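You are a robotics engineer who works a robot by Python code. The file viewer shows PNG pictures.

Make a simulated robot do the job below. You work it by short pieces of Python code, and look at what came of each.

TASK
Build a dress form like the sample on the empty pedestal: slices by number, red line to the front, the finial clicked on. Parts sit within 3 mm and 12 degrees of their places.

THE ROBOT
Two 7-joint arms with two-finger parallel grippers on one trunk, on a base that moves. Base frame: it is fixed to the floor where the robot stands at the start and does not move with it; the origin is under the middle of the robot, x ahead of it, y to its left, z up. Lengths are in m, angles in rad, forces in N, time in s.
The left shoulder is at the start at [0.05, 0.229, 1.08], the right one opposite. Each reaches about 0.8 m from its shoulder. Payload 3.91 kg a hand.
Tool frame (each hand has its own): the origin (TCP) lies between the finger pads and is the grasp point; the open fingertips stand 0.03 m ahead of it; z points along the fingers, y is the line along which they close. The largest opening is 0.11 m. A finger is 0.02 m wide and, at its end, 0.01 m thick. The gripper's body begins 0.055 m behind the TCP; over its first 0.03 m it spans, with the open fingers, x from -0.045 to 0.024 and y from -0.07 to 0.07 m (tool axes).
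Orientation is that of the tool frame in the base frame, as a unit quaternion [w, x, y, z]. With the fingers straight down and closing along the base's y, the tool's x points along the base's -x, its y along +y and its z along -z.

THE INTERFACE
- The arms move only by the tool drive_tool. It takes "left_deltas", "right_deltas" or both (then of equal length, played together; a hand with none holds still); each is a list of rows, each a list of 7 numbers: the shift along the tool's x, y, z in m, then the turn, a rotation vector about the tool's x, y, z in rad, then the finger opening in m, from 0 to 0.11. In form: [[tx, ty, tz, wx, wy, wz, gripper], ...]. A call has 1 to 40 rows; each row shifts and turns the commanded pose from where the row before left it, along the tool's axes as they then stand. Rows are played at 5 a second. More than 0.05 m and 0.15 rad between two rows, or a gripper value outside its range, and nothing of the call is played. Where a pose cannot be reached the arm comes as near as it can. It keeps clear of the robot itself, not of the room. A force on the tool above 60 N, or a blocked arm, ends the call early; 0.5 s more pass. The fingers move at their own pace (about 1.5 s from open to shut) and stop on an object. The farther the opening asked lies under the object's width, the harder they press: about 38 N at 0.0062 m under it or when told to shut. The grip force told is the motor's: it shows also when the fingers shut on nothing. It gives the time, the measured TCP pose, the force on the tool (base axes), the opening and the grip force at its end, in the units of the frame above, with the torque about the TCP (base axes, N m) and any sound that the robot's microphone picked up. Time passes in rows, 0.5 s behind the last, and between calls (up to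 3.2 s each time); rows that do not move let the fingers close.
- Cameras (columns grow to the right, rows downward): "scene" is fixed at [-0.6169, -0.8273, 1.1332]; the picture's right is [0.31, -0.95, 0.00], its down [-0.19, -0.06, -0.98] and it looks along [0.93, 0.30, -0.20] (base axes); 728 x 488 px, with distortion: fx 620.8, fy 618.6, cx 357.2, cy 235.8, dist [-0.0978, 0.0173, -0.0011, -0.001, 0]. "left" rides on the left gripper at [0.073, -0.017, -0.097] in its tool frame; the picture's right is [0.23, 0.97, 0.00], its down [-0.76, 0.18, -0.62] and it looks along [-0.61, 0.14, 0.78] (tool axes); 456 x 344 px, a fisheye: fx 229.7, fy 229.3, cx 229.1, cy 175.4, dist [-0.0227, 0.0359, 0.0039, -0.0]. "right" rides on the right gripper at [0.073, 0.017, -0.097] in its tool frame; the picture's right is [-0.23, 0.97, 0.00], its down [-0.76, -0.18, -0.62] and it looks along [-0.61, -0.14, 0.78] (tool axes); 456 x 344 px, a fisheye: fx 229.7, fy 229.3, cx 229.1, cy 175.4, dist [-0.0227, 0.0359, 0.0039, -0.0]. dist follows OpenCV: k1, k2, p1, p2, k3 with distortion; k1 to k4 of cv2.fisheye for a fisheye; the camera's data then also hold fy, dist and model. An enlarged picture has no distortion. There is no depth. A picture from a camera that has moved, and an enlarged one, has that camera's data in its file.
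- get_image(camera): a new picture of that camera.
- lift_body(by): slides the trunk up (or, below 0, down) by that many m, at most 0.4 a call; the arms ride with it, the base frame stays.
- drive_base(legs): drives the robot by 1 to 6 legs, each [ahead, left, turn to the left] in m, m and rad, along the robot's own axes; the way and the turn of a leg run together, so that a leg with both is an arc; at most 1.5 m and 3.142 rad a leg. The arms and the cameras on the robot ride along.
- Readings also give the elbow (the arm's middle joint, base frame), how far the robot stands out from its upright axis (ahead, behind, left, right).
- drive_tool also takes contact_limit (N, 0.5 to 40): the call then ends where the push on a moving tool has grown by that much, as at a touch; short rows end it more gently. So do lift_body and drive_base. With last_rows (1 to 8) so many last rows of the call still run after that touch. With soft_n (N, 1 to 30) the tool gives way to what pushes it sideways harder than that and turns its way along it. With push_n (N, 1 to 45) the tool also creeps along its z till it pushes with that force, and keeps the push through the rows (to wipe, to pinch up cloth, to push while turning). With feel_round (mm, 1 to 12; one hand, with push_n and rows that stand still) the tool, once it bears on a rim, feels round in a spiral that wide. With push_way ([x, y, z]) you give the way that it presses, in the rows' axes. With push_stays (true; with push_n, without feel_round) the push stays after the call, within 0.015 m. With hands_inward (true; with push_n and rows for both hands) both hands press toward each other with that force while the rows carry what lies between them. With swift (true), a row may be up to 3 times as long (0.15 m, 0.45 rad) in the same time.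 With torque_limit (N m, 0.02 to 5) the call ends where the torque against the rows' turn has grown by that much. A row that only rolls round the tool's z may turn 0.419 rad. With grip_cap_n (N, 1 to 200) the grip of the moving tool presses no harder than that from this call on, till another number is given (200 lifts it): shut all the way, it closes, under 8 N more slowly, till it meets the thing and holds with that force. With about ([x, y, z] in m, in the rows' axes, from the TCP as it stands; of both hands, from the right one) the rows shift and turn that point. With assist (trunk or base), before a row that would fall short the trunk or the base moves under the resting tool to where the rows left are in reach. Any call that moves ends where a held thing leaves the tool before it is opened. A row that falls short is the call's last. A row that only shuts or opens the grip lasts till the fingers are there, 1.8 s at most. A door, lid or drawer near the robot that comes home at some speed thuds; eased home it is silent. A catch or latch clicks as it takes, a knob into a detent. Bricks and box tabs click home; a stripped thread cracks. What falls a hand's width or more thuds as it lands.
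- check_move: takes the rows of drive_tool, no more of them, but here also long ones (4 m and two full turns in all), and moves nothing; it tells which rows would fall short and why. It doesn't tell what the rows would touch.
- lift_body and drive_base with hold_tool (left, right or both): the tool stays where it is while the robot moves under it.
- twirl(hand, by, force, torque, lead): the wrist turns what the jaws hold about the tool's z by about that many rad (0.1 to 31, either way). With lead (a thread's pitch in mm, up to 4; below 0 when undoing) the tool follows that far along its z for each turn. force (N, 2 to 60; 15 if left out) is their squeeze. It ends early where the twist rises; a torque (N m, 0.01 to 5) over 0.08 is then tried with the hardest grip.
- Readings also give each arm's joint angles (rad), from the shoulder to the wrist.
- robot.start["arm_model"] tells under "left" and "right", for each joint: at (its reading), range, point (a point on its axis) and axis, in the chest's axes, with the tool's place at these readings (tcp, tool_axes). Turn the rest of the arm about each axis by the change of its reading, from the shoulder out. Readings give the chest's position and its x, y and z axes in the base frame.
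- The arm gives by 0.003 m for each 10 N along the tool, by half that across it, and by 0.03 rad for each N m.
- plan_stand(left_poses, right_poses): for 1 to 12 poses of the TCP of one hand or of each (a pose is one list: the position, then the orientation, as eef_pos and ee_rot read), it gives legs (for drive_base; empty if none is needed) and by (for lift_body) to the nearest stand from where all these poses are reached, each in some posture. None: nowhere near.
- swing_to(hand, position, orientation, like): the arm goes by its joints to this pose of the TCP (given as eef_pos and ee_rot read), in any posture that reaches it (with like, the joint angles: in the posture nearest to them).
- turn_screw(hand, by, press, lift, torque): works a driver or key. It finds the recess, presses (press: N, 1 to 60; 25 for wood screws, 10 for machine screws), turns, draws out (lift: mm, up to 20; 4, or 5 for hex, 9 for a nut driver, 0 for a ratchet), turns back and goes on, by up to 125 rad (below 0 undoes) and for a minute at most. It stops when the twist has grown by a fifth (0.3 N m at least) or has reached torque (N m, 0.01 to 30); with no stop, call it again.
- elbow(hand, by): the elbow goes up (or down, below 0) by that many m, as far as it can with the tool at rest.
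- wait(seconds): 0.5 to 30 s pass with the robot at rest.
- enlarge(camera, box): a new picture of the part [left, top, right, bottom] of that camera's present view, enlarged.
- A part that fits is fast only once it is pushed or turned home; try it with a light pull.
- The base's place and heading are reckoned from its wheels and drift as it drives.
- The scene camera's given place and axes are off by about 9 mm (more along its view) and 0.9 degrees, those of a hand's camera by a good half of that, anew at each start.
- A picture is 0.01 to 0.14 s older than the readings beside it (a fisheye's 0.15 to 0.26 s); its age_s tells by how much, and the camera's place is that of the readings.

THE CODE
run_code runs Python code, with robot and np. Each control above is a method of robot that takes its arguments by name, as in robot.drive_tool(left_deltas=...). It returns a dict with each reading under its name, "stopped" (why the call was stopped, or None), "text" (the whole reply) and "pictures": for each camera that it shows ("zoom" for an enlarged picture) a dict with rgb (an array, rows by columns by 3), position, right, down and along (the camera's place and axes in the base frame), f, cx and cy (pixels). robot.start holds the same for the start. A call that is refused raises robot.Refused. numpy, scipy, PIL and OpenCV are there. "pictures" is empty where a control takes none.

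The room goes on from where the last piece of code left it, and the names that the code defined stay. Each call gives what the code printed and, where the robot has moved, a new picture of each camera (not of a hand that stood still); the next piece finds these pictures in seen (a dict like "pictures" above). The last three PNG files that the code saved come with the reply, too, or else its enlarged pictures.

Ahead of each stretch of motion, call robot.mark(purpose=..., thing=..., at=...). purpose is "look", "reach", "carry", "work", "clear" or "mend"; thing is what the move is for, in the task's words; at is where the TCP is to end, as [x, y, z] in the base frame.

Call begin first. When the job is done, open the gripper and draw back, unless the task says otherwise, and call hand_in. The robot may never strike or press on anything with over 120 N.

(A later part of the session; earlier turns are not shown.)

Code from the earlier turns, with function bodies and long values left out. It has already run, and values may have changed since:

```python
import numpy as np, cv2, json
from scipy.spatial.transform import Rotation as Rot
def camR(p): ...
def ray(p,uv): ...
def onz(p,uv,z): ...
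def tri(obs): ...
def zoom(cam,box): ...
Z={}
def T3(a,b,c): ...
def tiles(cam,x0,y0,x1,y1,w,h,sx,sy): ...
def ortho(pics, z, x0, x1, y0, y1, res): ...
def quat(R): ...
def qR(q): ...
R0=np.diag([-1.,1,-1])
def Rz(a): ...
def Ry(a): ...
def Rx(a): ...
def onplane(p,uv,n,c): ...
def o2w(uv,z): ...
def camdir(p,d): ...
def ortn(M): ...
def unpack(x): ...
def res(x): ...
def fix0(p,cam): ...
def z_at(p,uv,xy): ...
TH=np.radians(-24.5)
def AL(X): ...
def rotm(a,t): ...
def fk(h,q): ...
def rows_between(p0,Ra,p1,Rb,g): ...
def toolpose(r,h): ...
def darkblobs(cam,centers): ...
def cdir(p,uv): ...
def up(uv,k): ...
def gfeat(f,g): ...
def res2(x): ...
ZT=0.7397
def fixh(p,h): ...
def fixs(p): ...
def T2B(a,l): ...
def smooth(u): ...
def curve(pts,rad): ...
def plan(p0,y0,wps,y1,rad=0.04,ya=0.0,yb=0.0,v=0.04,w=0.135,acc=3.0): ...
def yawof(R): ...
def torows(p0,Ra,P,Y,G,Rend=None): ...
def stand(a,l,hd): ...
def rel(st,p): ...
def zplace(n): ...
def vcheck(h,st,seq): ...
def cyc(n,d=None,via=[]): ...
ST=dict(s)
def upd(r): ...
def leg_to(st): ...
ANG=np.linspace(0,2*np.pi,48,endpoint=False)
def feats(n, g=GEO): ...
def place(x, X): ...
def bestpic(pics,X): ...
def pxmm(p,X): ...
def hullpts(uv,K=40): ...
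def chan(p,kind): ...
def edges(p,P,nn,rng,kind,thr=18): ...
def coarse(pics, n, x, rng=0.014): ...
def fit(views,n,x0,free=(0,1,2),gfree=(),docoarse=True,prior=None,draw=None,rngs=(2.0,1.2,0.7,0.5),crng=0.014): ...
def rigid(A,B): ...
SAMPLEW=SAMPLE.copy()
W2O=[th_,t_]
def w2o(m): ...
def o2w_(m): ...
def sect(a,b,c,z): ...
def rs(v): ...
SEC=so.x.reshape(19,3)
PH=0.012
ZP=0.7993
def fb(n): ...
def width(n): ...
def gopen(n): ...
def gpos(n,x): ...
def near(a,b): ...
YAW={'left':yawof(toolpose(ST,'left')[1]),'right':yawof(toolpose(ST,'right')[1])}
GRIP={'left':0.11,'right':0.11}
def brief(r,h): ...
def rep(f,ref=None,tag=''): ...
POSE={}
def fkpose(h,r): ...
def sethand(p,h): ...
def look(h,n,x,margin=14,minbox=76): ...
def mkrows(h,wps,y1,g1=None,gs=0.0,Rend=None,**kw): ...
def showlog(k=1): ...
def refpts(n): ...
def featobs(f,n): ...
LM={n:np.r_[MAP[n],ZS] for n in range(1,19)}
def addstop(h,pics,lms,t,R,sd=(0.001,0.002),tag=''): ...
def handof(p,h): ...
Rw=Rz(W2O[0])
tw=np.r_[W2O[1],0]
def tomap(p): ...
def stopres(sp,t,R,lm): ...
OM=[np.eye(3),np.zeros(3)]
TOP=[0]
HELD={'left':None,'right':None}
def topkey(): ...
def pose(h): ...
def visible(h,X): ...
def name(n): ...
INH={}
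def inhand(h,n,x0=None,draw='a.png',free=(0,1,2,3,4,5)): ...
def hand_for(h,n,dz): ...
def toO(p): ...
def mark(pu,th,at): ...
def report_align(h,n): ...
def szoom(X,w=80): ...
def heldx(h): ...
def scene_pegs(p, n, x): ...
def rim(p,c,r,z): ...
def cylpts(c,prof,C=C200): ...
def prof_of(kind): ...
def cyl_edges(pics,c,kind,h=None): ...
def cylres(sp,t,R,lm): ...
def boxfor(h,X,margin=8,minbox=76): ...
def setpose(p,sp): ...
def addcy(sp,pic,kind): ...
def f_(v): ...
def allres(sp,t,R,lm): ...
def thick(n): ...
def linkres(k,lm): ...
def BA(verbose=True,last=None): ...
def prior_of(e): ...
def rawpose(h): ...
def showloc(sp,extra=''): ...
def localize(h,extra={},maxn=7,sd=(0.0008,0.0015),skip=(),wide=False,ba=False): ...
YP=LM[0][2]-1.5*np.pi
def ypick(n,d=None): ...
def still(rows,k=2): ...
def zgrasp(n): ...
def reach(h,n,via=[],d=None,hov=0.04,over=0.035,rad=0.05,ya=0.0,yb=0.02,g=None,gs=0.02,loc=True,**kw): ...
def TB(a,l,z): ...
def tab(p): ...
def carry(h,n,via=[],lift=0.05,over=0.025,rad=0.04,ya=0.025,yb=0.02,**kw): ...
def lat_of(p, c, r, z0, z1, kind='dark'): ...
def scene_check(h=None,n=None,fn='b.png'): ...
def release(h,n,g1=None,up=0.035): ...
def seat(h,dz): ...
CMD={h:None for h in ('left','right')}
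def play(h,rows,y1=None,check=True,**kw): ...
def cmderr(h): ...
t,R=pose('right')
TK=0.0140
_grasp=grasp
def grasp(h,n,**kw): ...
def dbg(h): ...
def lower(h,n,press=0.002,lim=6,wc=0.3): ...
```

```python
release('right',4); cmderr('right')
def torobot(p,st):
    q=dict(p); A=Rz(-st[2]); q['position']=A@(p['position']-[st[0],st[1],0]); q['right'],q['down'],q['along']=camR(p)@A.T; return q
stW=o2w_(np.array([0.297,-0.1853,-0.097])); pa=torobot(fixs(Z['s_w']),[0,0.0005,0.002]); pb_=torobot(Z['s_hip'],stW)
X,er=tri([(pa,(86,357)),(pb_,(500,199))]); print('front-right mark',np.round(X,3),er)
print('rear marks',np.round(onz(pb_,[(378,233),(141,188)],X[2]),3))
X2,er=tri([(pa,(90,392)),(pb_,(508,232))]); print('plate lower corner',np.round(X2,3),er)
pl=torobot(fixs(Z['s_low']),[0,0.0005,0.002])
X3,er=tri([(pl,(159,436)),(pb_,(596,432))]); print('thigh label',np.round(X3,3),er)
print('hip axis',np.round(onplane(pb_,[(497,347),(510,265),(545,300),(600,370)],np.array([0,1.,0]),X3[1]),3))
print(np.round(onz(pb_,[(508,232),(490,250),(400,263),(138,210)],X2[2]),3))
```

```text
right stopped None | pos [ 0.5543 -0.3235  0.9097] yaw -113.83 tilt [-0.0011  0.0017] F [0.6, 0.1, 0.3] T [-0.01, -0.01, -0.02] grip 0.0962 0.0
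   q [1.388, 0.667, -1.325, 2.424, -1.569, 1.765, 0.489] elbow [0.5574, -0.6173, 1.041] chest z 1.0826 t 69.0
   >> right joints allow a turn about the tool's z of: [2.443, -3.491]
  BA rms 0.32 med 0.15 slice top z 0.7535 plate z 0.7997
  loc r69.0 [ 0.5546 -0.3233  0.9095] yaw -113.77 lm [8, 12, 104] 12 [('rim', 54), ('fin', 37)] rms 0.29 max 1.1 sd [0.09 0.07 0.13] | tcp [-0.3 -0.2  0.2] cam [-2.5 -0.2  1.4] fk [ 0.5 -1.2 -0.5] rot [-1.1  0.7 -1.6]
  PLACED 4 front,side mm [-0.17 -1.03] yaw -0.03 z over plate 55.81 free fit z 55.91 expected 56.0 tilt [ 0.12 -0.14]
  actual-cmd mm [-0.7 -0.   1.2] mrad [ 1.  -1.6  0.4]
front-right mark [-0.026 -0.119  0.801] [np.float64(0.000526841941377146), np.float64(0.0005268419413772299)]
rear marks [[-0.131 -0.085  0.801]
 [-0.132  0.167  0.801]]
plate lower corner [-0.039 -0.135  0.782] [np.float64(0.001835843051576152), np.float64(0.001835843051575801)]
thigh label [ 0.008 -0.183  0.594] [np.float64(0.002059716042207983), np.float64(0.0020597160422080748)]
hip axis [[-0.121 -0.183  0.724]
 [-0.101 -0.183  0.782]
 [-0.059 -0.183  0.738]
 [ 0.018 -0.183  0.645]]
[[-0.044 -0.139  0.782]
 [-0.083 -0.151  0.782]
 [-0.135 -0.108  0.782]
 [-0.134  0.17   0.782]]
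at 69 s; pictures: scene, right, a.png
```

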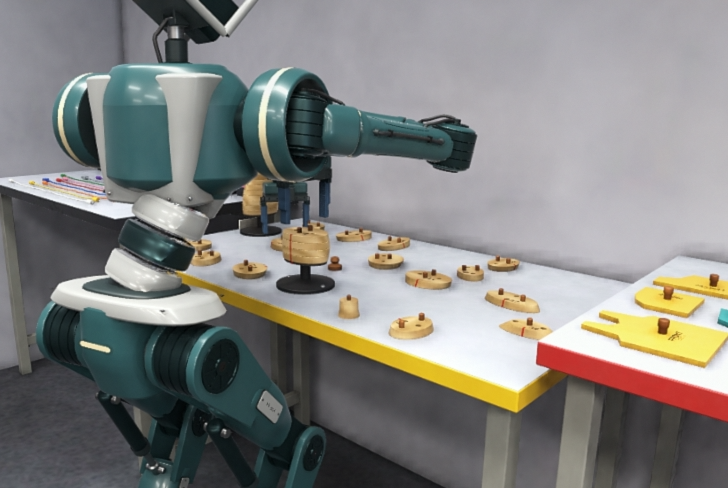

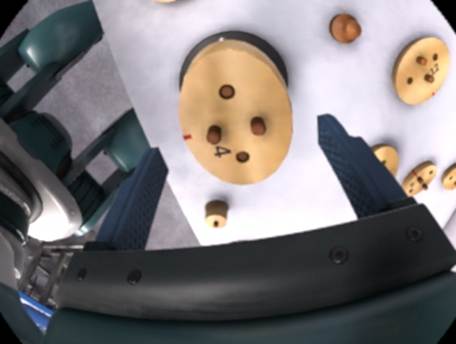

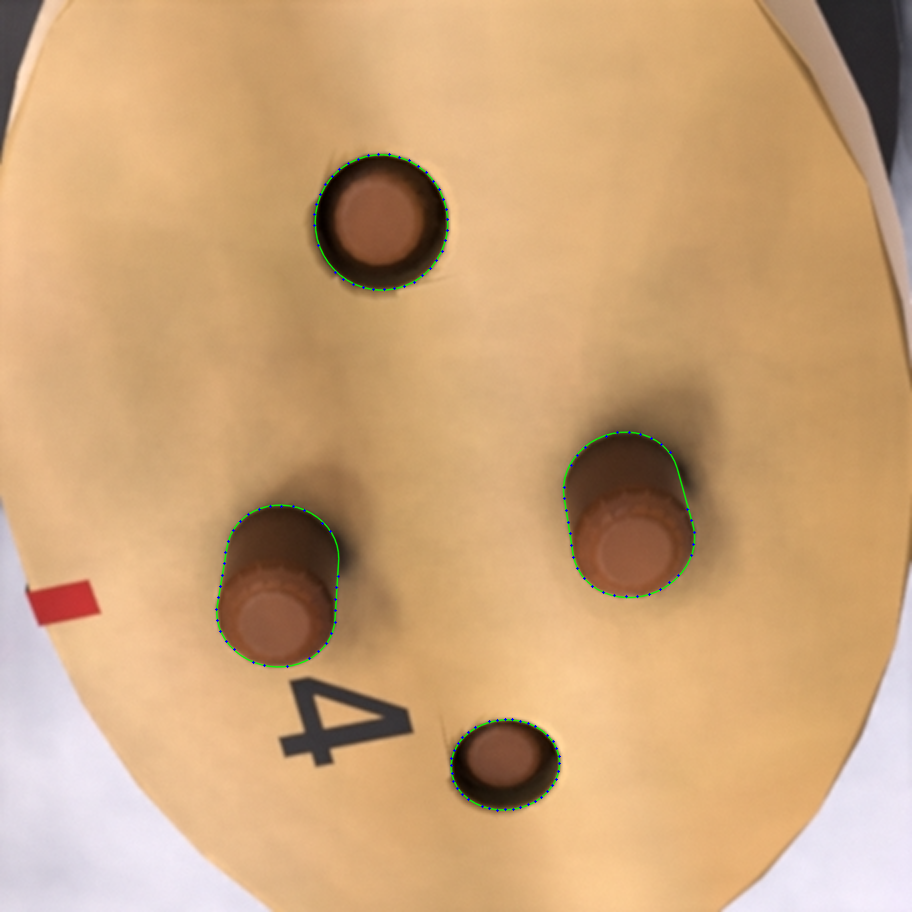

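```python
def base_tab():
    x,y,th=ST['robot x, y, heading']; p=OM[0]@np.array([x,y,0])+OM[1]; return tab(p),np.degrees(th+np.arctan2(OM[0][1,0],OM[0][0,0])-TH-W2O[0])
def tyaw(deg): return TH+W2O[0]+np.radians(deg)
def go(h,wps,y,purpose,thing,at=None,g=None,k=0,**kw):
    rows,P,Y=mkrows(h,wps,y,g1=g,**kw); print('rows',len(rows)); mark(purpose,thing,wps[-1] if at is None else at); return play(h,still(rows,k) if k else rows,y)
BIAS=np.zeros(2)
def hand_for(h,n,dz):
    m=LM[topkey()]; ts,Rs=INH[h]; c=m[:2]+np.clip(LM[0][:2]-m[:2],-0.0004,0.0004); yw=m[2]+np.clip(LM[0][2]-m[2],-0.004,0.004)
    Rt=Rz(yw)@Rs.T; pt=np.r_[c,m[3]+thick(n)+dz]-Rt@ts
    y=yawof(Rt); e=Rot.from_matrix((Rz(y)@R0).T@Rt).as_rotvec()
    return pt,near(y,YP),e
print(base_tab(),np.degrees(ypick(7)-tyaw(0)))
t,R=pose('right')
go('right',[t+[0.006,0,0.01],TB(0.705,-0.17,0.915),TB(0.71,-0.28,0.825)],ypick(7)+np.radians(22),'reach','slice 7',g=gopen(7),gs=0.08,ya=0.02,rad=0.06)
localize('left')
grasp('left',5)
d,e=carry('left',5,lift=0.11,over=0.025,rad=0.05); cmderr('left')
scene_check('left',5)
```

```text
(array([ 0.339, -0.047]), np.float64(18.710033166494583)) -182.03015628793565
rows 13
right stopped None | pos [ 0.5409 -0.5498  0.8245] yaw -184.01 tilt [0. 0.] F [-0.2, 0.1, -0.1] T [0.03, 0.0, 0.02] grip 0.0857 0.0
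   q [1.14, 1.58, -1.44, 2.377, -1.789, 1.363, 0.798] elbow [0.3098, -0.7295, 1.0821] chest z 1.0856 t 72.1
   >> right joints allow a turn about the tool's z of: [2.094, -3.665]
  loc l72.1 [ 0.8556 -0.1342  0.8097] yaw -142.69 lm [5, 6, 15, 16] 15 [] rms 0.47 max 1.0 sd [0.05 0.04 0.06] | tcp [ 1.6 -0.5  0.3] cam [ 0.1 -2.4  1. ] fk [-0.1 -0.2  0.2] rot [-0.6  1.5 -0.4]
left stopped None | pos [ 0.8543 -0.1348  0.7725] yaw -142.91 tilt [-0.0032  0.0032] F [-0.3, -0.2, 2.0] T [-0.05, -0.01, 0.0] grip 0.0758 38.1
   q [1.393, 0.333, -1.682, 1.166, 1.477, -1.347, -1.543] elbow [0.6663, 0.0926, 1.0316] chest z 1.0856 t 74.2
   >> left joints allow a turn about the tool's z of: [1.396, -4.538]
  in hand 5 [ 0.83 -0.79 18.29] rot(deg, tool axes) [ 0.42 -0.5  -0.16] n 123 mad 0.051
rows 15
left stopped None | pos [ 0.5541 -0.3258  0.9066] yaw -114.08 tilt [-0.0033  0.005 ] F [0.2, -1.0, -0.7] T [0.01, -0.01, -0.03] grip 0.0758 37.1
   q [1.646, -0.115, -1.578, 1.806, 1.637, -1.545, 0.026] elbow [0.6657, -0.0485, 1.1087] chest z 1.0834 t 77.7
   >> left joints allow a turn about the tool's z of: [2.967, -2.967]
  loc l77.7 [ 0.5544 -0.3253  0.9072] yaw -114.14 lm [12] 4 [('rim', 56), ('fin', 34)] rms 0.26 max 0.9 sd [0.2  0.21 0.21] | tcp [-0.3 -0.5 -0.6] cam [-1.1 -1.8  0. ] fk [-0.   1.   0.6] rot [-0.4  0.2  1.3]
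  in hand 5 [ 0.86 -0.74 18.32] rot(deg, tool axes) [ 0.67 -0.4  -0.16] n 146 mad 0.045
  ALIGN front,side,height mm [-1.07  0.72 19.39] rot deg [ 0.03 -0.51 -0.04]
  actual-cmd mm [ 0.7 -1.1  0.8] mrad [-0.3  3.6 -1.8]
  scene: column [1.05 0.25] pegs [[1.49, -0.12], [nan, nan]] model offset from top 1.36 right axis in (front,side) [-0.74  0.67]
at 78 s; pictures: scene, right, left, a.png, b.png
```

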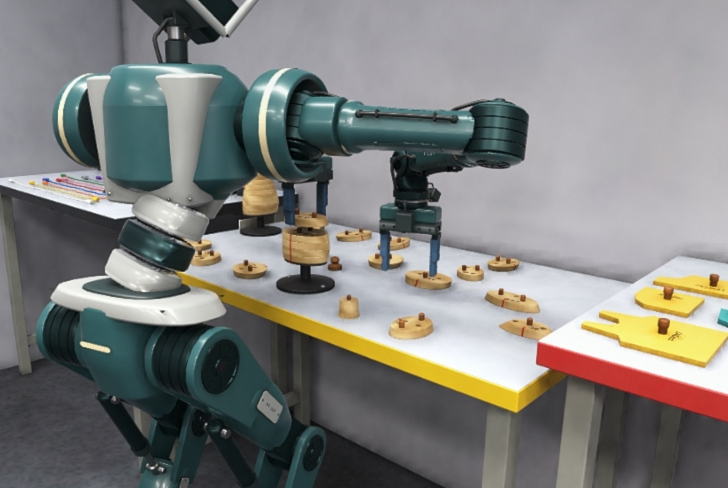

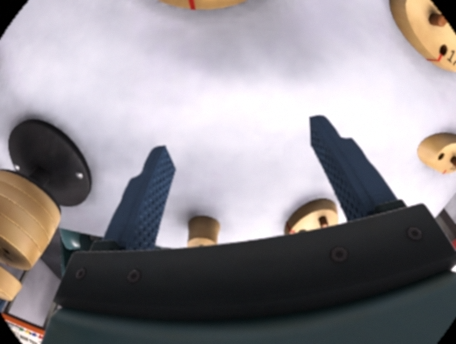

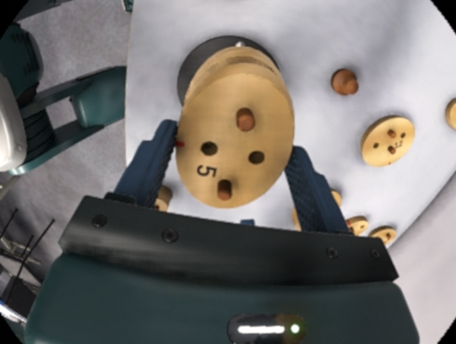

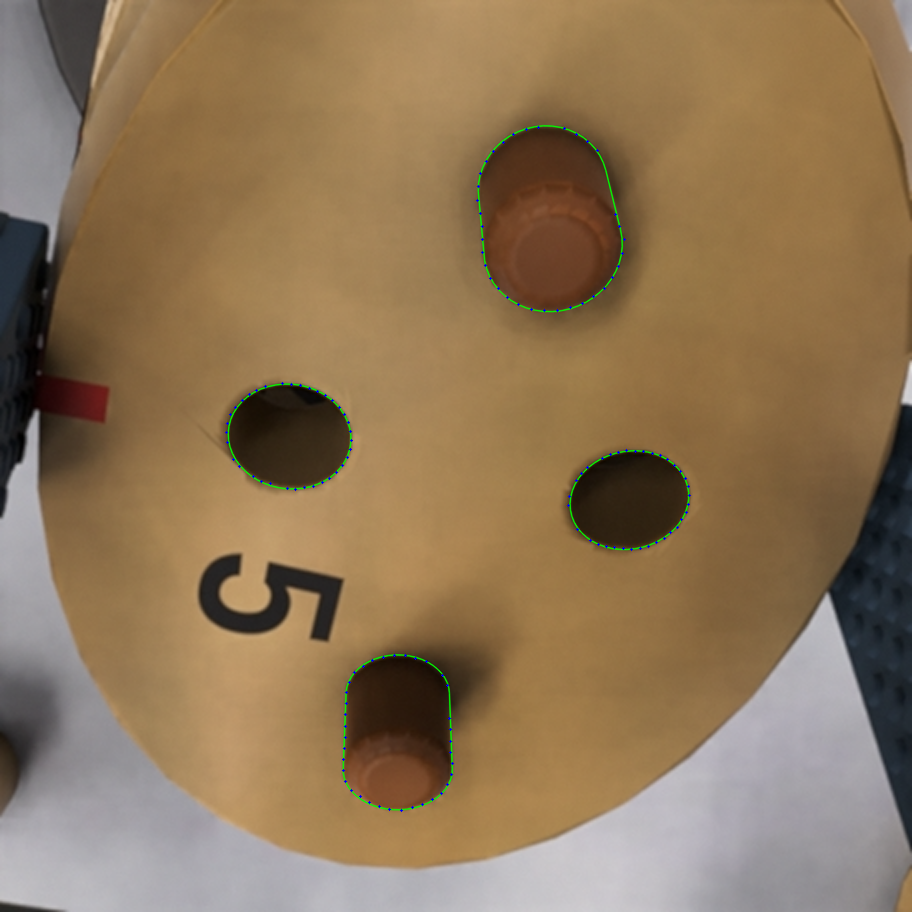

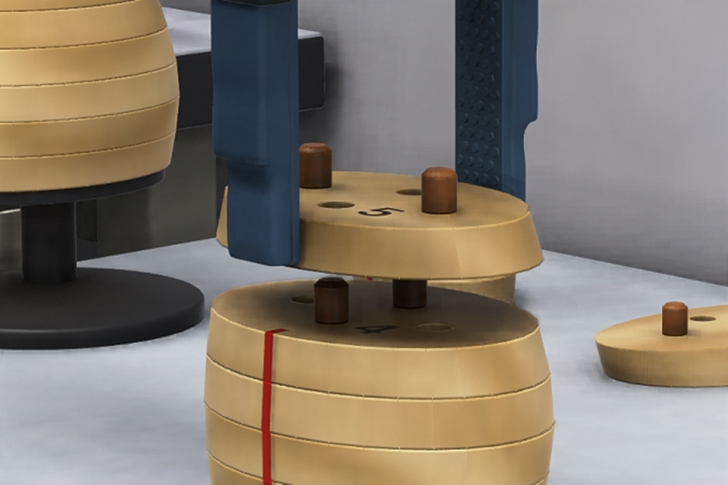

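```python
d,e=lower('left',5)
scene_check('left',5)
```

```text
left stopped stopped in row 6 (left hand): the force on the tool changed by as much as was asked; the commanded pose now lies on the row's line, as far along as the tool got | pos [ 0.5525 -0.3244  0.898 ] yaw -114.08 tilt [-0.016   0.0063] F [0.1, -0.4, -0.5] T [-0.02, -0.01, -0.02] grip 0.0758 37.4
   q [1.635, -0.113, -1.597, 1.822, 1.609, -1.531, 0.04] elbow [0.6636, -0.0465, 1.1036] chest z 1.0833 t 79.4
   >> left joints allow a turn about the tool's z of: [2.967, -2.967]
   >> stopped in row 6 (left hand): the force on the tool changed by as much as was asked; the commanded pose now lies on the row's line, as far along as the tool got
  loc l79.4 [ 0.5527 -0.3244  0.8982] yaw -114.14 lm [12] 4 [('rim', 52), ('fin', 31)] rms 0.33 max 1.2 sd [0.2  0.21 0.22] | tcp [-0.2  0.  -0.2] cam [ 0.6 -2.2  2. ] fk [0.7 1.5 0.9] rot [-0.9 -1.   1.8]
  in hand 5 [ 0.81 -0.72 18.39] rot(deg, tool axes) [ 0.72 -0.46 -0.15] n 139 mad 0.038
  ALIGN front,side,height mm [ 0.46  0.61 10.28] rot deg [ 0.03  0.09 -0.06]
  scene: column [1.11 0.3 ] pegs [[1.19, -0.11], [nan, nan]] model offset from top 0.04 right axis in (front,side) [-0.74  0.67]
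at 79 s; pictures: scene, left, a.png, b.png
```

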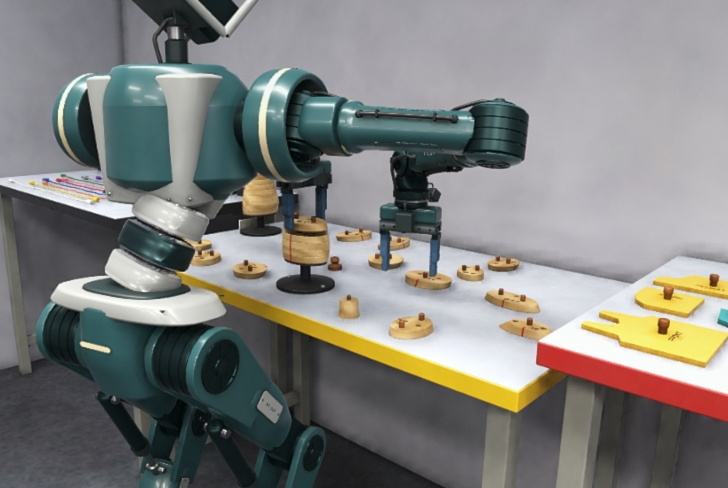

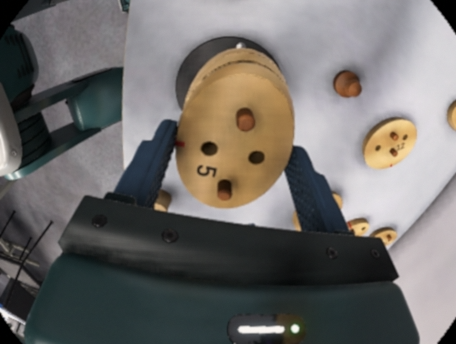

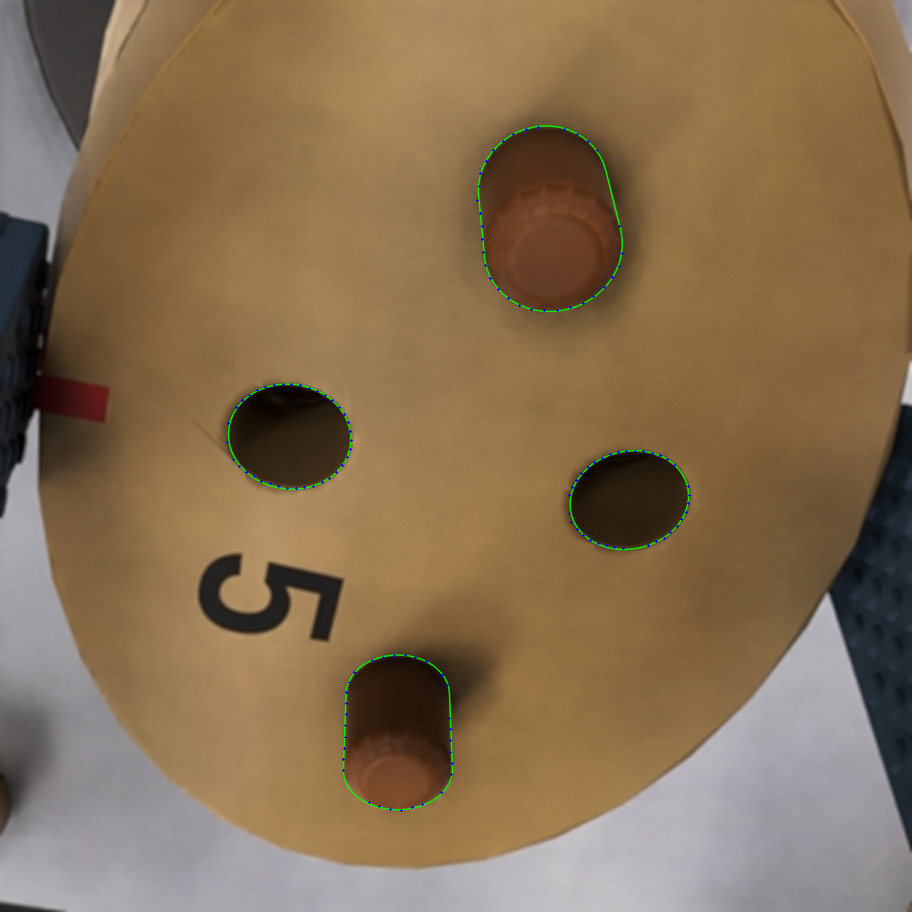

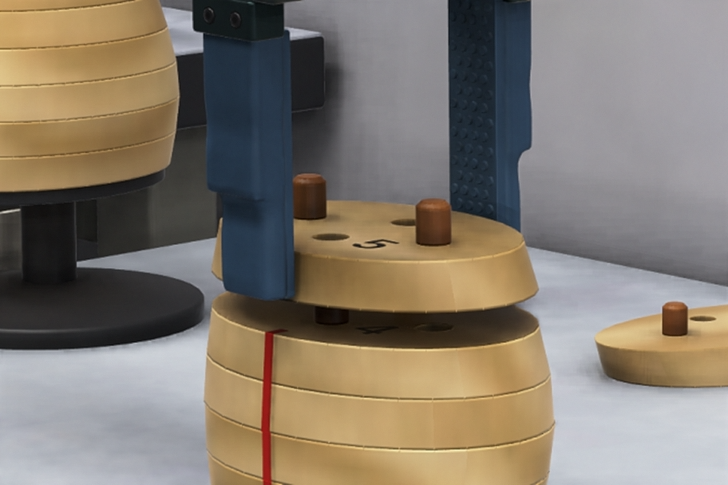

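```python
CLIP=[0.00025]
def hand_for(h,n,dz):
    m=LM[topkey()]; ts,Rs=INH[h]; dv=LM[0][:2]-m[:2]; c=m[:2]+dv*min(1,CLIP[0]/max(np.linalg.norm(dv),1e-9)); yw=m[2]+np.clip(LM[0][2]-m[2],-0.003,0.003)
    Rt=Rz(yw)@Rs.T; pt=np.r_[c,m[3]+thick(n)+dz]-Rt@ts
    y=yawof(Rt); e=Rot.from_matrix((Rz(y)@R0).T@Rt).as_rotvec()
    return pt,near(y,YP),e
d,e=lower('left',5,lim=9)
scene_check('left',5)
```

```text
left stopped None | pos [ 0.5533 -0.3244  0.8881] yaw -113.92 tilt [-0.0116  0.0068] F [-0.7, -0.5, 4.3] T [-0.04, 0.13, -0.01] grip 0.0758 36.8
   q [1.616, -0.11, -1.618, 1.822, 1.588, -1.515, 0.037] elbow [0.6653, -0.0448, 1.0954] chest z 1.0835 t 81.3
   >> left joints allow a turn about the tool's z of: [2.967, -2.967]
  loc l81.3 [ 0.5537 -0.3238  0.8877] yaw -114.12 lm [12] 4 [('rim', 59), ('fin', 27)] rms 0.28 max 1.3 sd [0.18 0.19 0.2 ] | tcp [-0.4 -0.6  0.4] cam [-1.  -2.7  1. ] fk [0.5 1.4 0.8] rot [-0.8 -0.5  1.9]
  in hand 5 [ 0.83 -0.73 18.39] rot(deg, tool axes) [ 0.74 -0.44 -0.14] n 143 mad 0.042
  ALIGN front,side,height mm [-0.14 -0.4  -0.15] rot deg [ 0.06 -0.05 -0.05]
  scene: column [1.06 0.25] pegs [[1.11, -0.09], [nan, nan]] model offset from top -0.16 right axis in (front,side) [-0.74  0.67]
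at 81 s; pictures: scene, left, a.png, b.png
```

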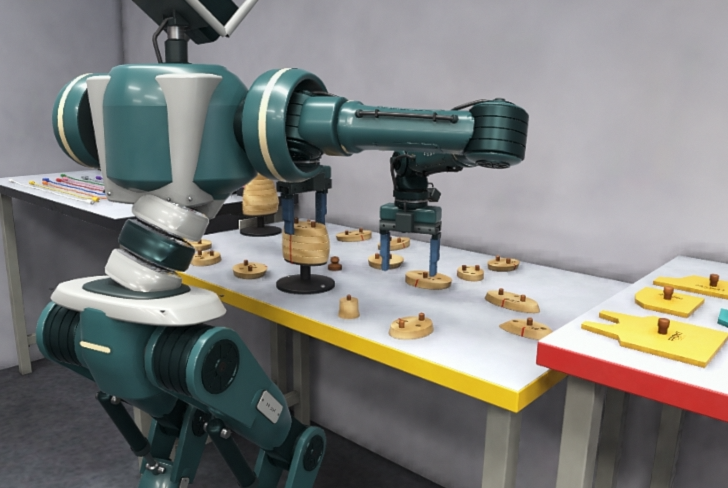

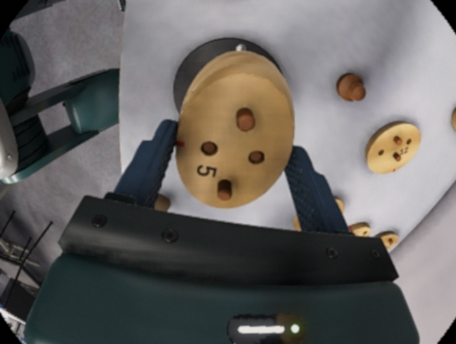

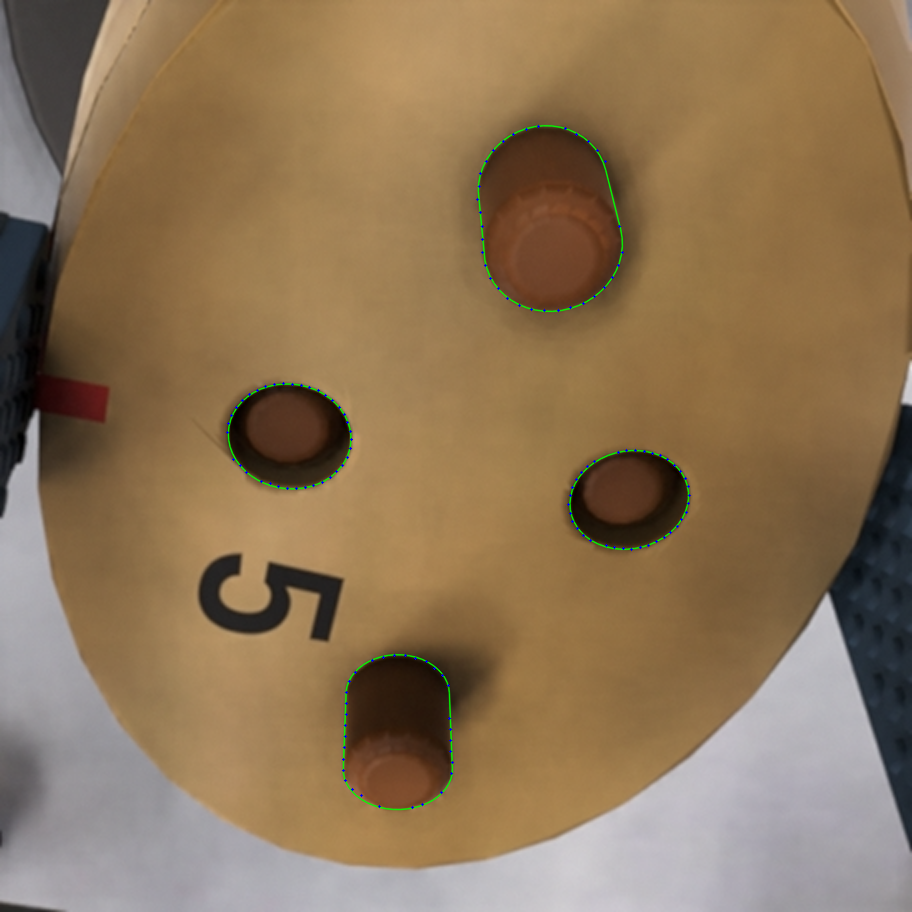

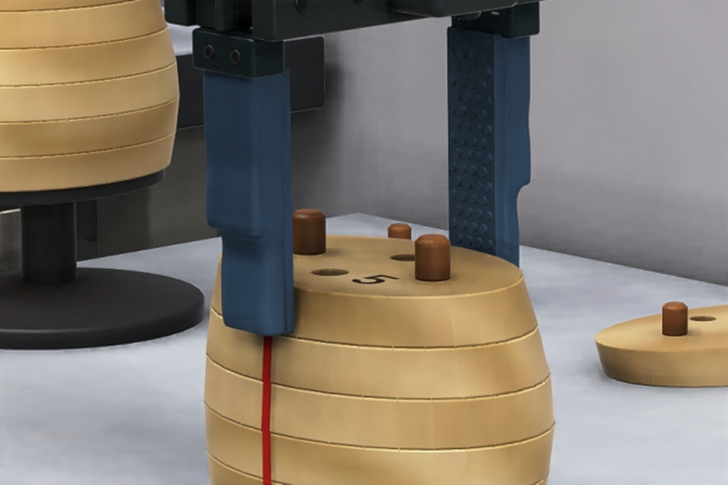

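```python
release('left',5,g1=gopen(6)); cmderr('left')
t,R=pose('left')
reach('left',6,via=[t+[0.004,0.008,0.008],TB(0.61,0.13,t[2])],over=0.03,ya=0.03); cmderr('left')
```

```text
left stopped None | pos [ 0.5523 -0.3244  0.9213] yaw -113.83 tilt [-0.0133  0.0057] F [0.3, 0.1, -0.5] T [0.03, 0.04, 0.02] grip 0.0904 0.1
   q [1.665, -0.108, -1.545, 1.819, 1.651, -1.571, 0.035] elbow [0.6631, -0.0464, 1.1105] chest z 1.0834 t 83.5
   >> left joints allow a turn about the tool's z of: [2.967, -2.967]
  BA rms 0.32 med 0.15 slice top z 0.7535 plate z 0.7997
  loc l83.5 [ 0.5533 -0.3241  0.9216] yaw -114.12 lm [12, 105] 8 [('rim', 64), ('fin', 33)] rms 0.31 max 1.9 sd [0.06 0.09 0.13] | tcp [-1.  -0.3 -0.3] cam [ 0.5 -2.   1.1] fk [0.8 2.  0.6] rot [-1.7 -0.4  2.9]
  PLACED 5 front,side mm [-0.18 -1.36] yaw -0.08 z over plate 69.66 free fit z 69.76 expected 70.0 tilt [-0.03 -0.08]
  actual-cmd mm [0.5 0.3 0.8] mrad [-0.9 -0.9 -1.2]
rows 13
left stopped None | pos [ 0.6489 -0.0163  0.8128] yaw -165.64 tilt [0. 0.] F [-0.2, -0.3, -0.1] T [0.0, 0.0, 0.0] grip 0.0904 0.0
   q [1.391, 1.005, -1.688, 2.248, 1.326, -1.424, -1.529] elbow [0.5666, 0.2691, 1.0498] chest z 1.0867 t 86.6
   >> left joints allow a turn about the tool's z of: [1.396, -4.538]
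  BA rms 0.32 med 0.15 slice top z 0.7535 plate z 0.7997
  loc l86.6 [ 0.648  -0.0162  0.8123] yaw -165.8 lm [6] 4 [('fin', 45)] rms 0.25 max 0.9 sd [0.15 0.07 0.3 ] | tcp [ 0.9 -0.1  0.5] cam [-1.8 -1.7  1.1] fk [ 0.1 -0.2  0.6] rot [-0.3  0.1  1.2]
  hover error mm [-3.   2.1 -0.2] 0.41
  actual-cmd mm [-2.   2.1  0.4] mrad [-0.3 -0.   5.9]
at 87 s; pictures: scene, left, a.png
```

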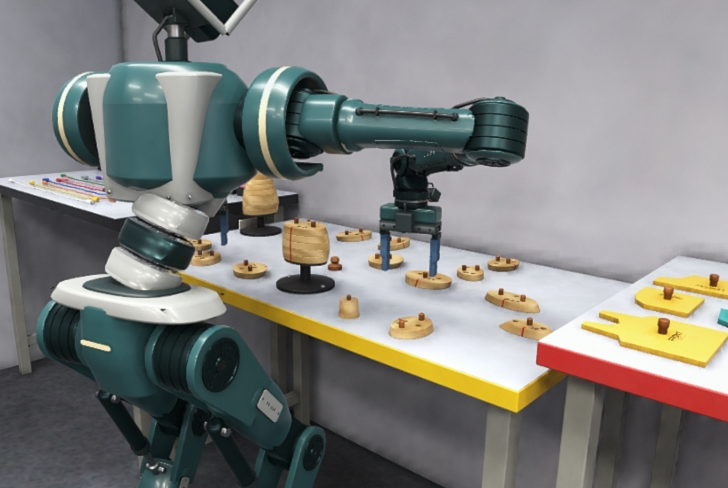

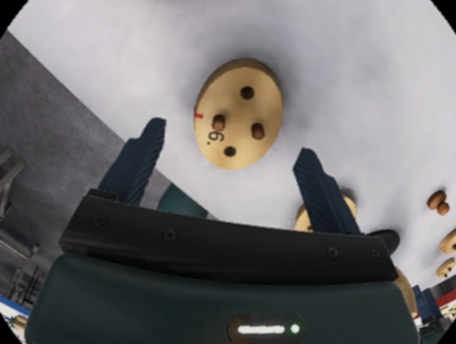

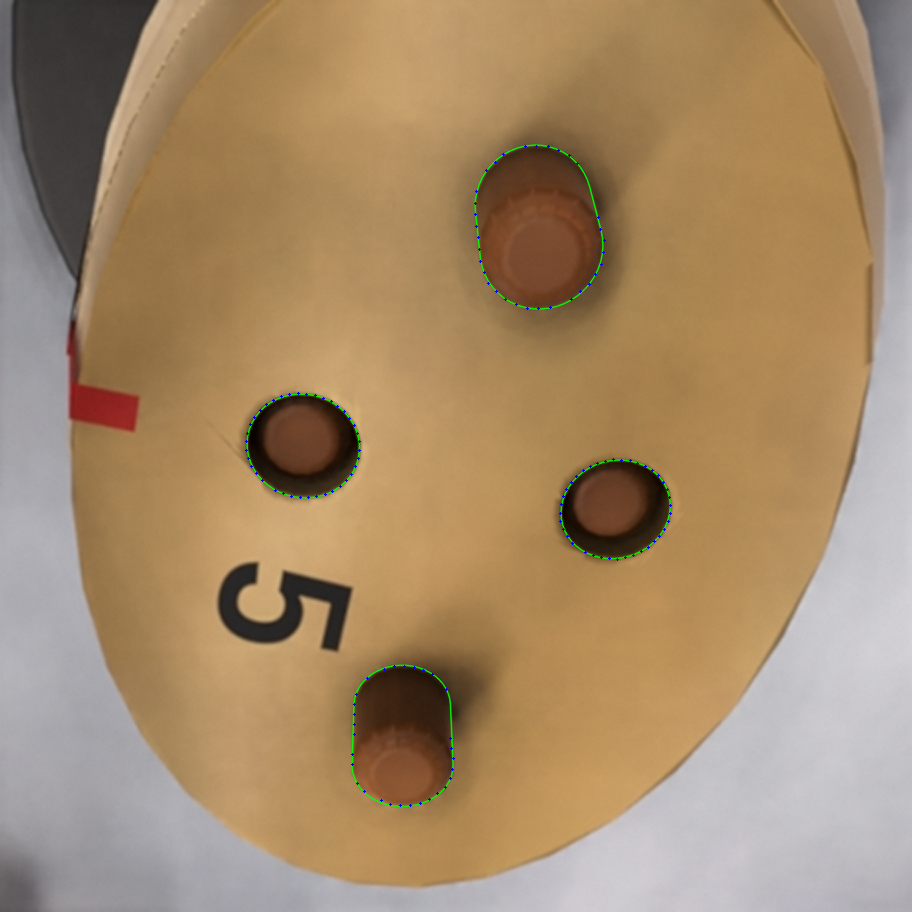

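```python
def clearance(h,P,Y,held=None):
    # least gap (m) of the fingertips / held part / hand body to the stack and the sample along a path
    t0,Ra=pose(h); P=np.vstack([t0,P]); Y=np.r_[near(yawof(Ra),Y[0]),Y]; u=np.linspace(0,len(P)-1,6*len(P)); Pd=np.c_[[np.interp(u,np.arange(len(P)),P[:,k]) for k in range(3)]].T; Yd=np.interp(u,np.arange(len(P)),Y)
    w=max(ST[h+'_grip_width'],GRIP[h])/2; pts=[[x,y,z] for x in (-0.01,0.01) for y in (-w-0.012,-w,w,w+0.012) for z in (0.03,0.0,-0.03)]
    pts+=[[x,y,z] for x in (-0.045,0.024) for y in (-0.072,-0.035,0,0.035,0.072) for z in (-0.055,-0.11)]+[[0.105,y,z] for y in (-0.04,0,0.04) for z in (-0.09,-0.13)]
    if held and held<19: pts+=[[SEC[held-1,0]*np.cos(a),w*np.sin(a),0.0325] for a in ANG[::3]]
    elif held: pts+=[[0.02*np.cos(a),0.02*np.sin(a),INH[h][0][2]+(0.03 if held==19 else 0.0)] for a in ANG[::6]]
    pts=np.array(pts); X=np.concatenate([pts@(Rz(y)@R0).T+p for p,y in zip(Pd,Yd)]); out=[]
    sam=Rw[:2,:2]@SAMPLEW+tw[:2]
    for c,top in [(LM[0][:2],TOP[0]),(sam,20)]:
        d=(X[:,:2]-c)@Rz(LM[0][2])[:2,:2]; best=np.full(len(X),9.)
        parts=[(SEC[k,1],SEC[k,0],SEC[k,2],ZP+k*TK-0.007,ZP+min(k*TK+0.007,min(top,18)*TK)) for k in range(min(top,18)+1)]
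        zt=ZP+min(top,18)*TK
        if top<18: parts.append((0.02,0.006,0,zt,zt+PH) if top%2==0 else (0.006,0.031,0,zt,zt+PH))
        else: parts.append((0.02,0.02,0,zt,zt+{18:PH,19:0.042,20:0.062}[top]))
        parts.append((0.062,0.062,0,ZT,ZT+0.008))
        for b,a,cc,z0,z1 in parts:
            q=np.hypot((d[:,0]-cc)/b,d[:,1]/a); rr=np.hypot(d[:,0]-cc,d[:,1]); dh=np.maximum(rr*(1-1/np.maximum(q,1e-6)),0); dz=np.maximum(np.maximum(z0-X[:,2],X[:,2]-z1),0)
            best=np.minimum(best,np.hypot(dh,dz))
        out.append(best.reshape(len(Pd),-1).min(1))
    far=np.linalg.norm(Pd[:,:2]-LM[0][:2],axis=1)>0.012
    return (out[0][far].min() if far.any() else 9),out[1].min()
_mk=mkrows
def mkrows(h,wps,y1,g1=None,gs=0.0,Rend=None,minc=0.006,**kw):
    rows,P,Y=_mk(h,wps,y1,g1=g1,gs=gs,Rend=Rend,**kw); a,b=clearance(h,P,Y,HELD[h]); print(f'  gaps: stack {a*1e3:.0f} sample {b*1e3:.0f} mm')
    if a<minc or b<0.02: raise RuntimeError('path too near')
    return rows,P,Y
def lower(h,n,press=0.002,lim=9,wc=0.3,centre=0.0007):
    t,R=pose(h)
    if CMD[h] is not None and np.linalg.norm(CMD[h][0]-t)<0.003: t,R=(1-wc)*t+wc*CMD[h][0],ortn((1-wc)*R+wc*CMD[h][1])
    CLIP[0]=0.0001; pt,y,e=hand_for(h,n,-press); CLIP[0]=centre; p2=hand_for(h,n,-press)[0]; CLIP[0]=0.0001; y0=near(yawof(R),y)
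    H=t[2]-pt[2]; gap=max(H-press-PH,0.001); zs=[gap*0.35,gap*0.75,gap+0.0005,gap+0.0028]
    k=int(np.ceil((H-0.003-zs[-1])/0.0035)); zs+=list(np.linspace(zs[-1],H-0.003,k+1)[1:])+[H-0.0012,H]
    P=np.array([np.r_[pt[:2],t[2]-a] for a in zs]); P[0,:2]=t[:2]+0.85*(pt[:2]-t[:2]); Y=np.full(len(P),y); Y[0]=y0+0.85*(y-y0)
    P[4,:2]=(pt[:2]+p2[:2])/2; P[5:,:2]=p2[:2]
    rows=torows(t,R,P,Y,[GRIP[h]]*len(P),e)
    r=play(h,still(rows,1),y,contact_limit=lim)
    localize(h); inhand(h,n); return report_align(h,n)
CLIP[0]=0.0001
grasp('left',6)
d,e=carry('left',6,lift=0.13,over=0.03,rad=0.05,via=[TB(0.62,0.06,0.95)]); cmderr('left')
scene_check('left',6)
```

```text
gaps: stack 180 sample 188 mm
left stopped None | pos [ 0.6532 -0.0189  0.7713] yaw -166.33 tilt [ 0.0022 -0.0017] F [0.9, 0.4, 0.6] T [-0.03, 0.0, 0.01] grip 0.069 37.7
   q [1.309, 0.967, -1.73, 2.18, 1.229, -1.356, -1.543] elbow [0.5722, 0.2602, 1.0327] chest z 1.0867 t 89.0
   >> left joints allow a turn about the tool's z of: [1.396, -4.712]
  in hand 6 [-1.32 -0.15 18.2 ] rot(deg, tool axes) [ 0.37 -0.29  0.13] n 111 mad 0.063
  gaps: stack 29 sample 182 mm
rows 15
left stopped None | pos [ 0.5539 -0.3228  0.9201] yaw -114.08 tilt [-0.0088  0.0062] F [-0.4, 0.0, 0.1] T [-0.03, -0.02, -0.01] grip 0.069 37.9
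   q [1.698, -0.105, -1.576, 1.817, 1.682, -1.529, 0.024] elbow [0.6631, -0.0453, 1.1232] chest z 1.0824 t 92.5
   >> left joints allow a turn about the tool's z of: [2.967, -2.967]
  loc l92.5 [ 0.5543 -0.3225  0.92  ] yaw -114.14 lm [12] 4 [('rim', 56), ('fin', 33)] rms 0.25 max 1.1 sd [0.21 0.23 0.21] | tcp [-0.4 -0.3  0.1] cam [-0.8 -2.4  0.8] fk [ 0.3 -0.4 -1.1] rot [-0.6  0.3  0.8]
  in hand 6 [-1.2  -0.19 18.05] rot(deg, tool axes) [ 0.24 -0.07  0.05] n 146 mad 0.046
  ALIGN front,side,height mm [-0.62  0.34 18.61] rot deg [-0.37  0.2  -0.21]
  actual-cmd mm [ 0.8 -1.1  0.1] mrad [ 2.2 -1.5 -6.9]
  scene: column [0.99 0.27] pegs [[nan, nan], [1.57, -0.1]] model offset from top 0.71 right axis in (front,side) [-0.74  0.67]
at 93 s; pictures: scene, left, a.png, b.png
```

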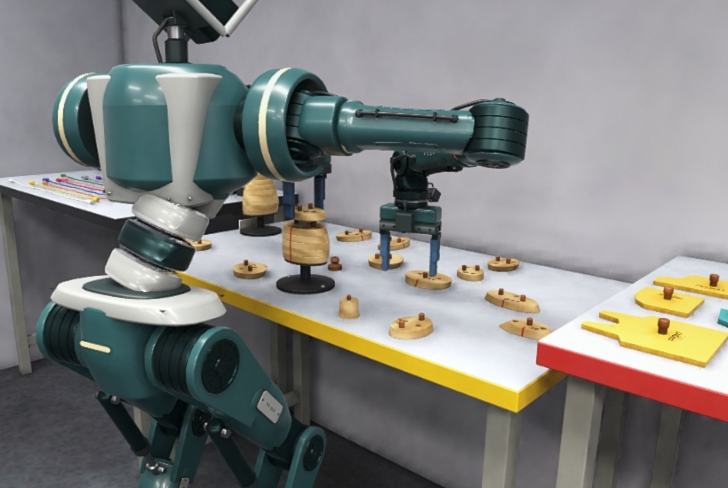

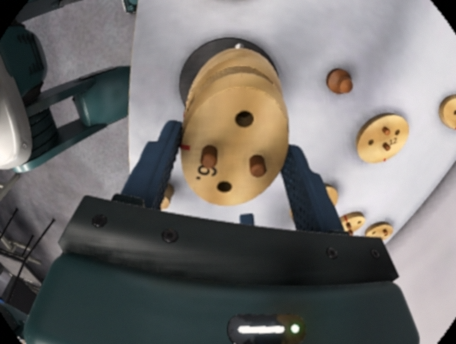

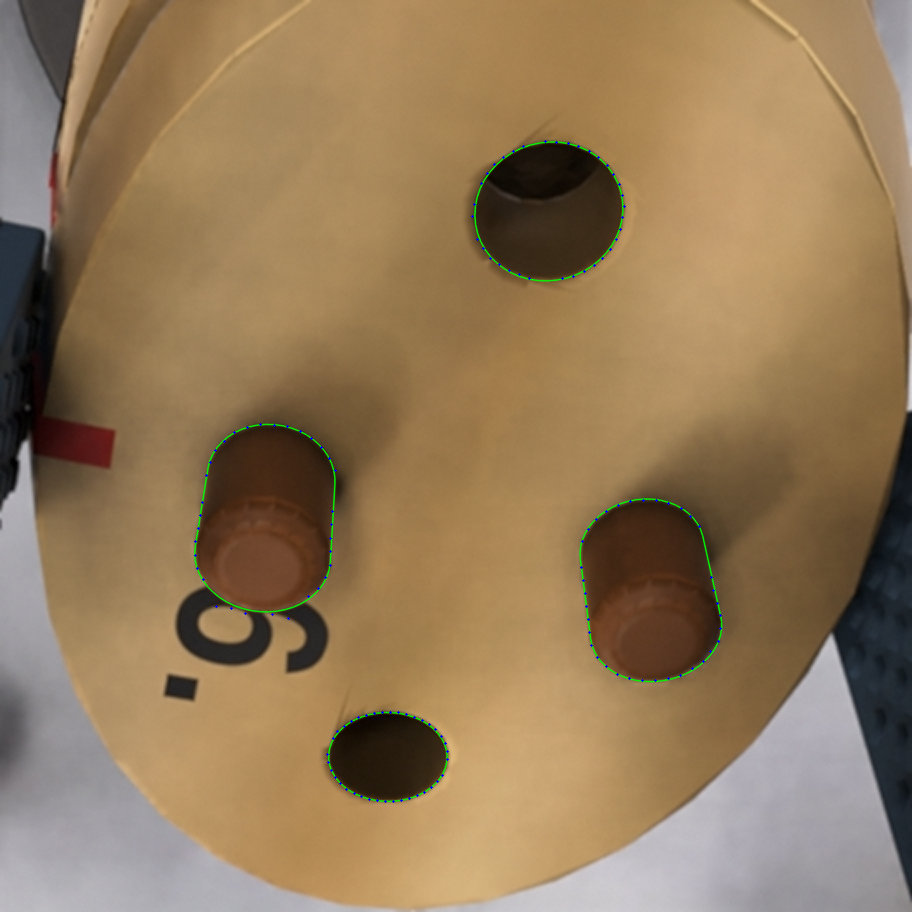

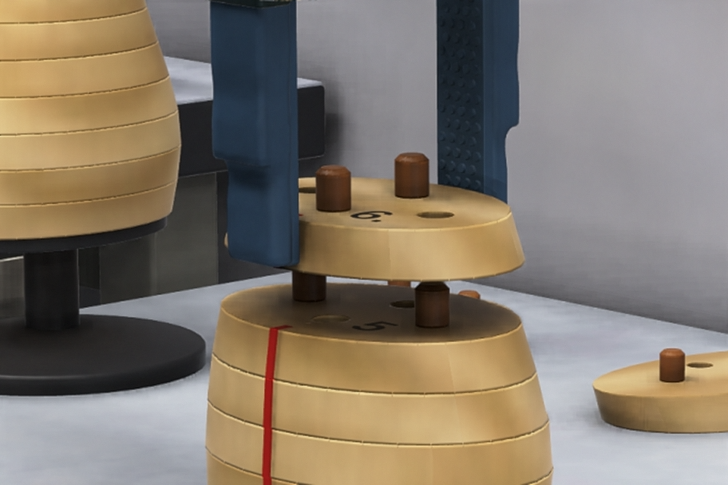

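```python
def lower(h,n,press=0.002,lim=9,wc=0.25,centre=0.0007,**kw):
    t,R=pose(h); ts,Rs=INH[h]; m=LM[topkey()]
    if CMD[h] is not None and np.linalg.norm(CMD[h][0]-t)<0.003: t=t+wc*np.clip(CMD[h][0]-t,-0.0012,0.0012)
    e=Rot.from_matrix(Rz(m[2]+np.clip(LM[0][2]-m[2],-0.003,0.003))@(R@Rs).T).as_rotvec(); tl=np.linalg.norm(e[:2])
    e[:2]*=max(tl-0.007,0)/max(tl,1e-9)
    if n>=19: e[2]=0
    Rt=Rot.from_rotvec(e).as_matrix()@R; low=ts+Rs@[0,0,-thick(n)]
    dv=LM[0][:2]-m[:2]; un=dv/max(np.linalg.norm(dv),1e-9); c1=m[:2]+un*min(0.0001,np.linalg.norm(dv)); c2=m[:2]+un*min(centre,np.linalg.norm(dv))
    pt=np.r_[c1,m[3]-press]-Rt@low; p2=np.r_[c2,m[3]-press]-Rt@low
    H=t[2]-pt[2]; gap=max(H-press-PH,0.001); zs=[gap*0.35,gap*0.75,gap+0.0005,gap+0.0028]
    k=max(int(np.ceil((H-0.003-zs[-1])/0.0035)),1); zs+=list(np.linspace(zs[-1],H-0.003,k+1)[1:])+[H-0.0012,H]
    P=np.array([np.r_[pt[:2],t[2]-a] for a in zs]); P[0,:2]=t[:2]+0.85*(pt[:2]-t[:2])
    P[4,:2]=(pt[:2]+p2[:2])/2; P[5:,:2]=p2[:2]
    rows=[]; pa,Ra=t,R
    for p_ in P: rows.append([float(a) for a in rows_between(pa,Ra,p_,Rt,GRIP[h])]); pa,Ra=p_,Rt
    r=play(h,still(rows,1),YAW[h],contact_limit=lim,**kw)
    localize(h); inhand(h,n); return report_align(h,n)
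d,e=lower('left',6,centre=0.001)
scene_check('left',6)
```

```text
left stopped None | pos [ 0.5535 -0.3243  0.9028] yaw -113.67 tilt [-0.0027  0.0078] F [0.7, 1.3, 4.9] T [0.08, 0.14, -0.01] grip 0.069 37.5
   q [1.669, -0.11, -1.611, 1.817, 1.648, -1.504, 0.035] elbow [0.6623, -0.046, 1.1138] chest z 1.0825 t 94.7
   >> left joints allow a turn about the tool's z of: [2.967, -2.967]
  loc l94.7 [ 0.5538 -0.3232  0.9019] yaw -113.68 lm [12] 4 [('rim', 60), ('fin', 35)] rms 0.28 max 1.3 sd [0.19 0.21 0.2 ] | tcp [-0.3 -1.1  0.9] cam [-0.2 -2.2  2. ] fk [ 0.4 -0.5 -0.5] rot [-0.7  0.   0.2]
  in hand 6 [-1.15 -0.18 18.12] rot(deg, tool axes) [ 0.17 -0.43  0.05] n 139 mad 0.041
  ALIGN front,side,height mm [-0.29  1.24  0.41] rot deg [0.01 0.07 0.24]
  scene: column [0.95 0.24] pegs [[nan, nan], [1.24, -0.1]] model offset from top 1.03 right axis in (front,side) [-0.74  0.67]
at 95 s; pictures: scene, left, a.png, b.png
```

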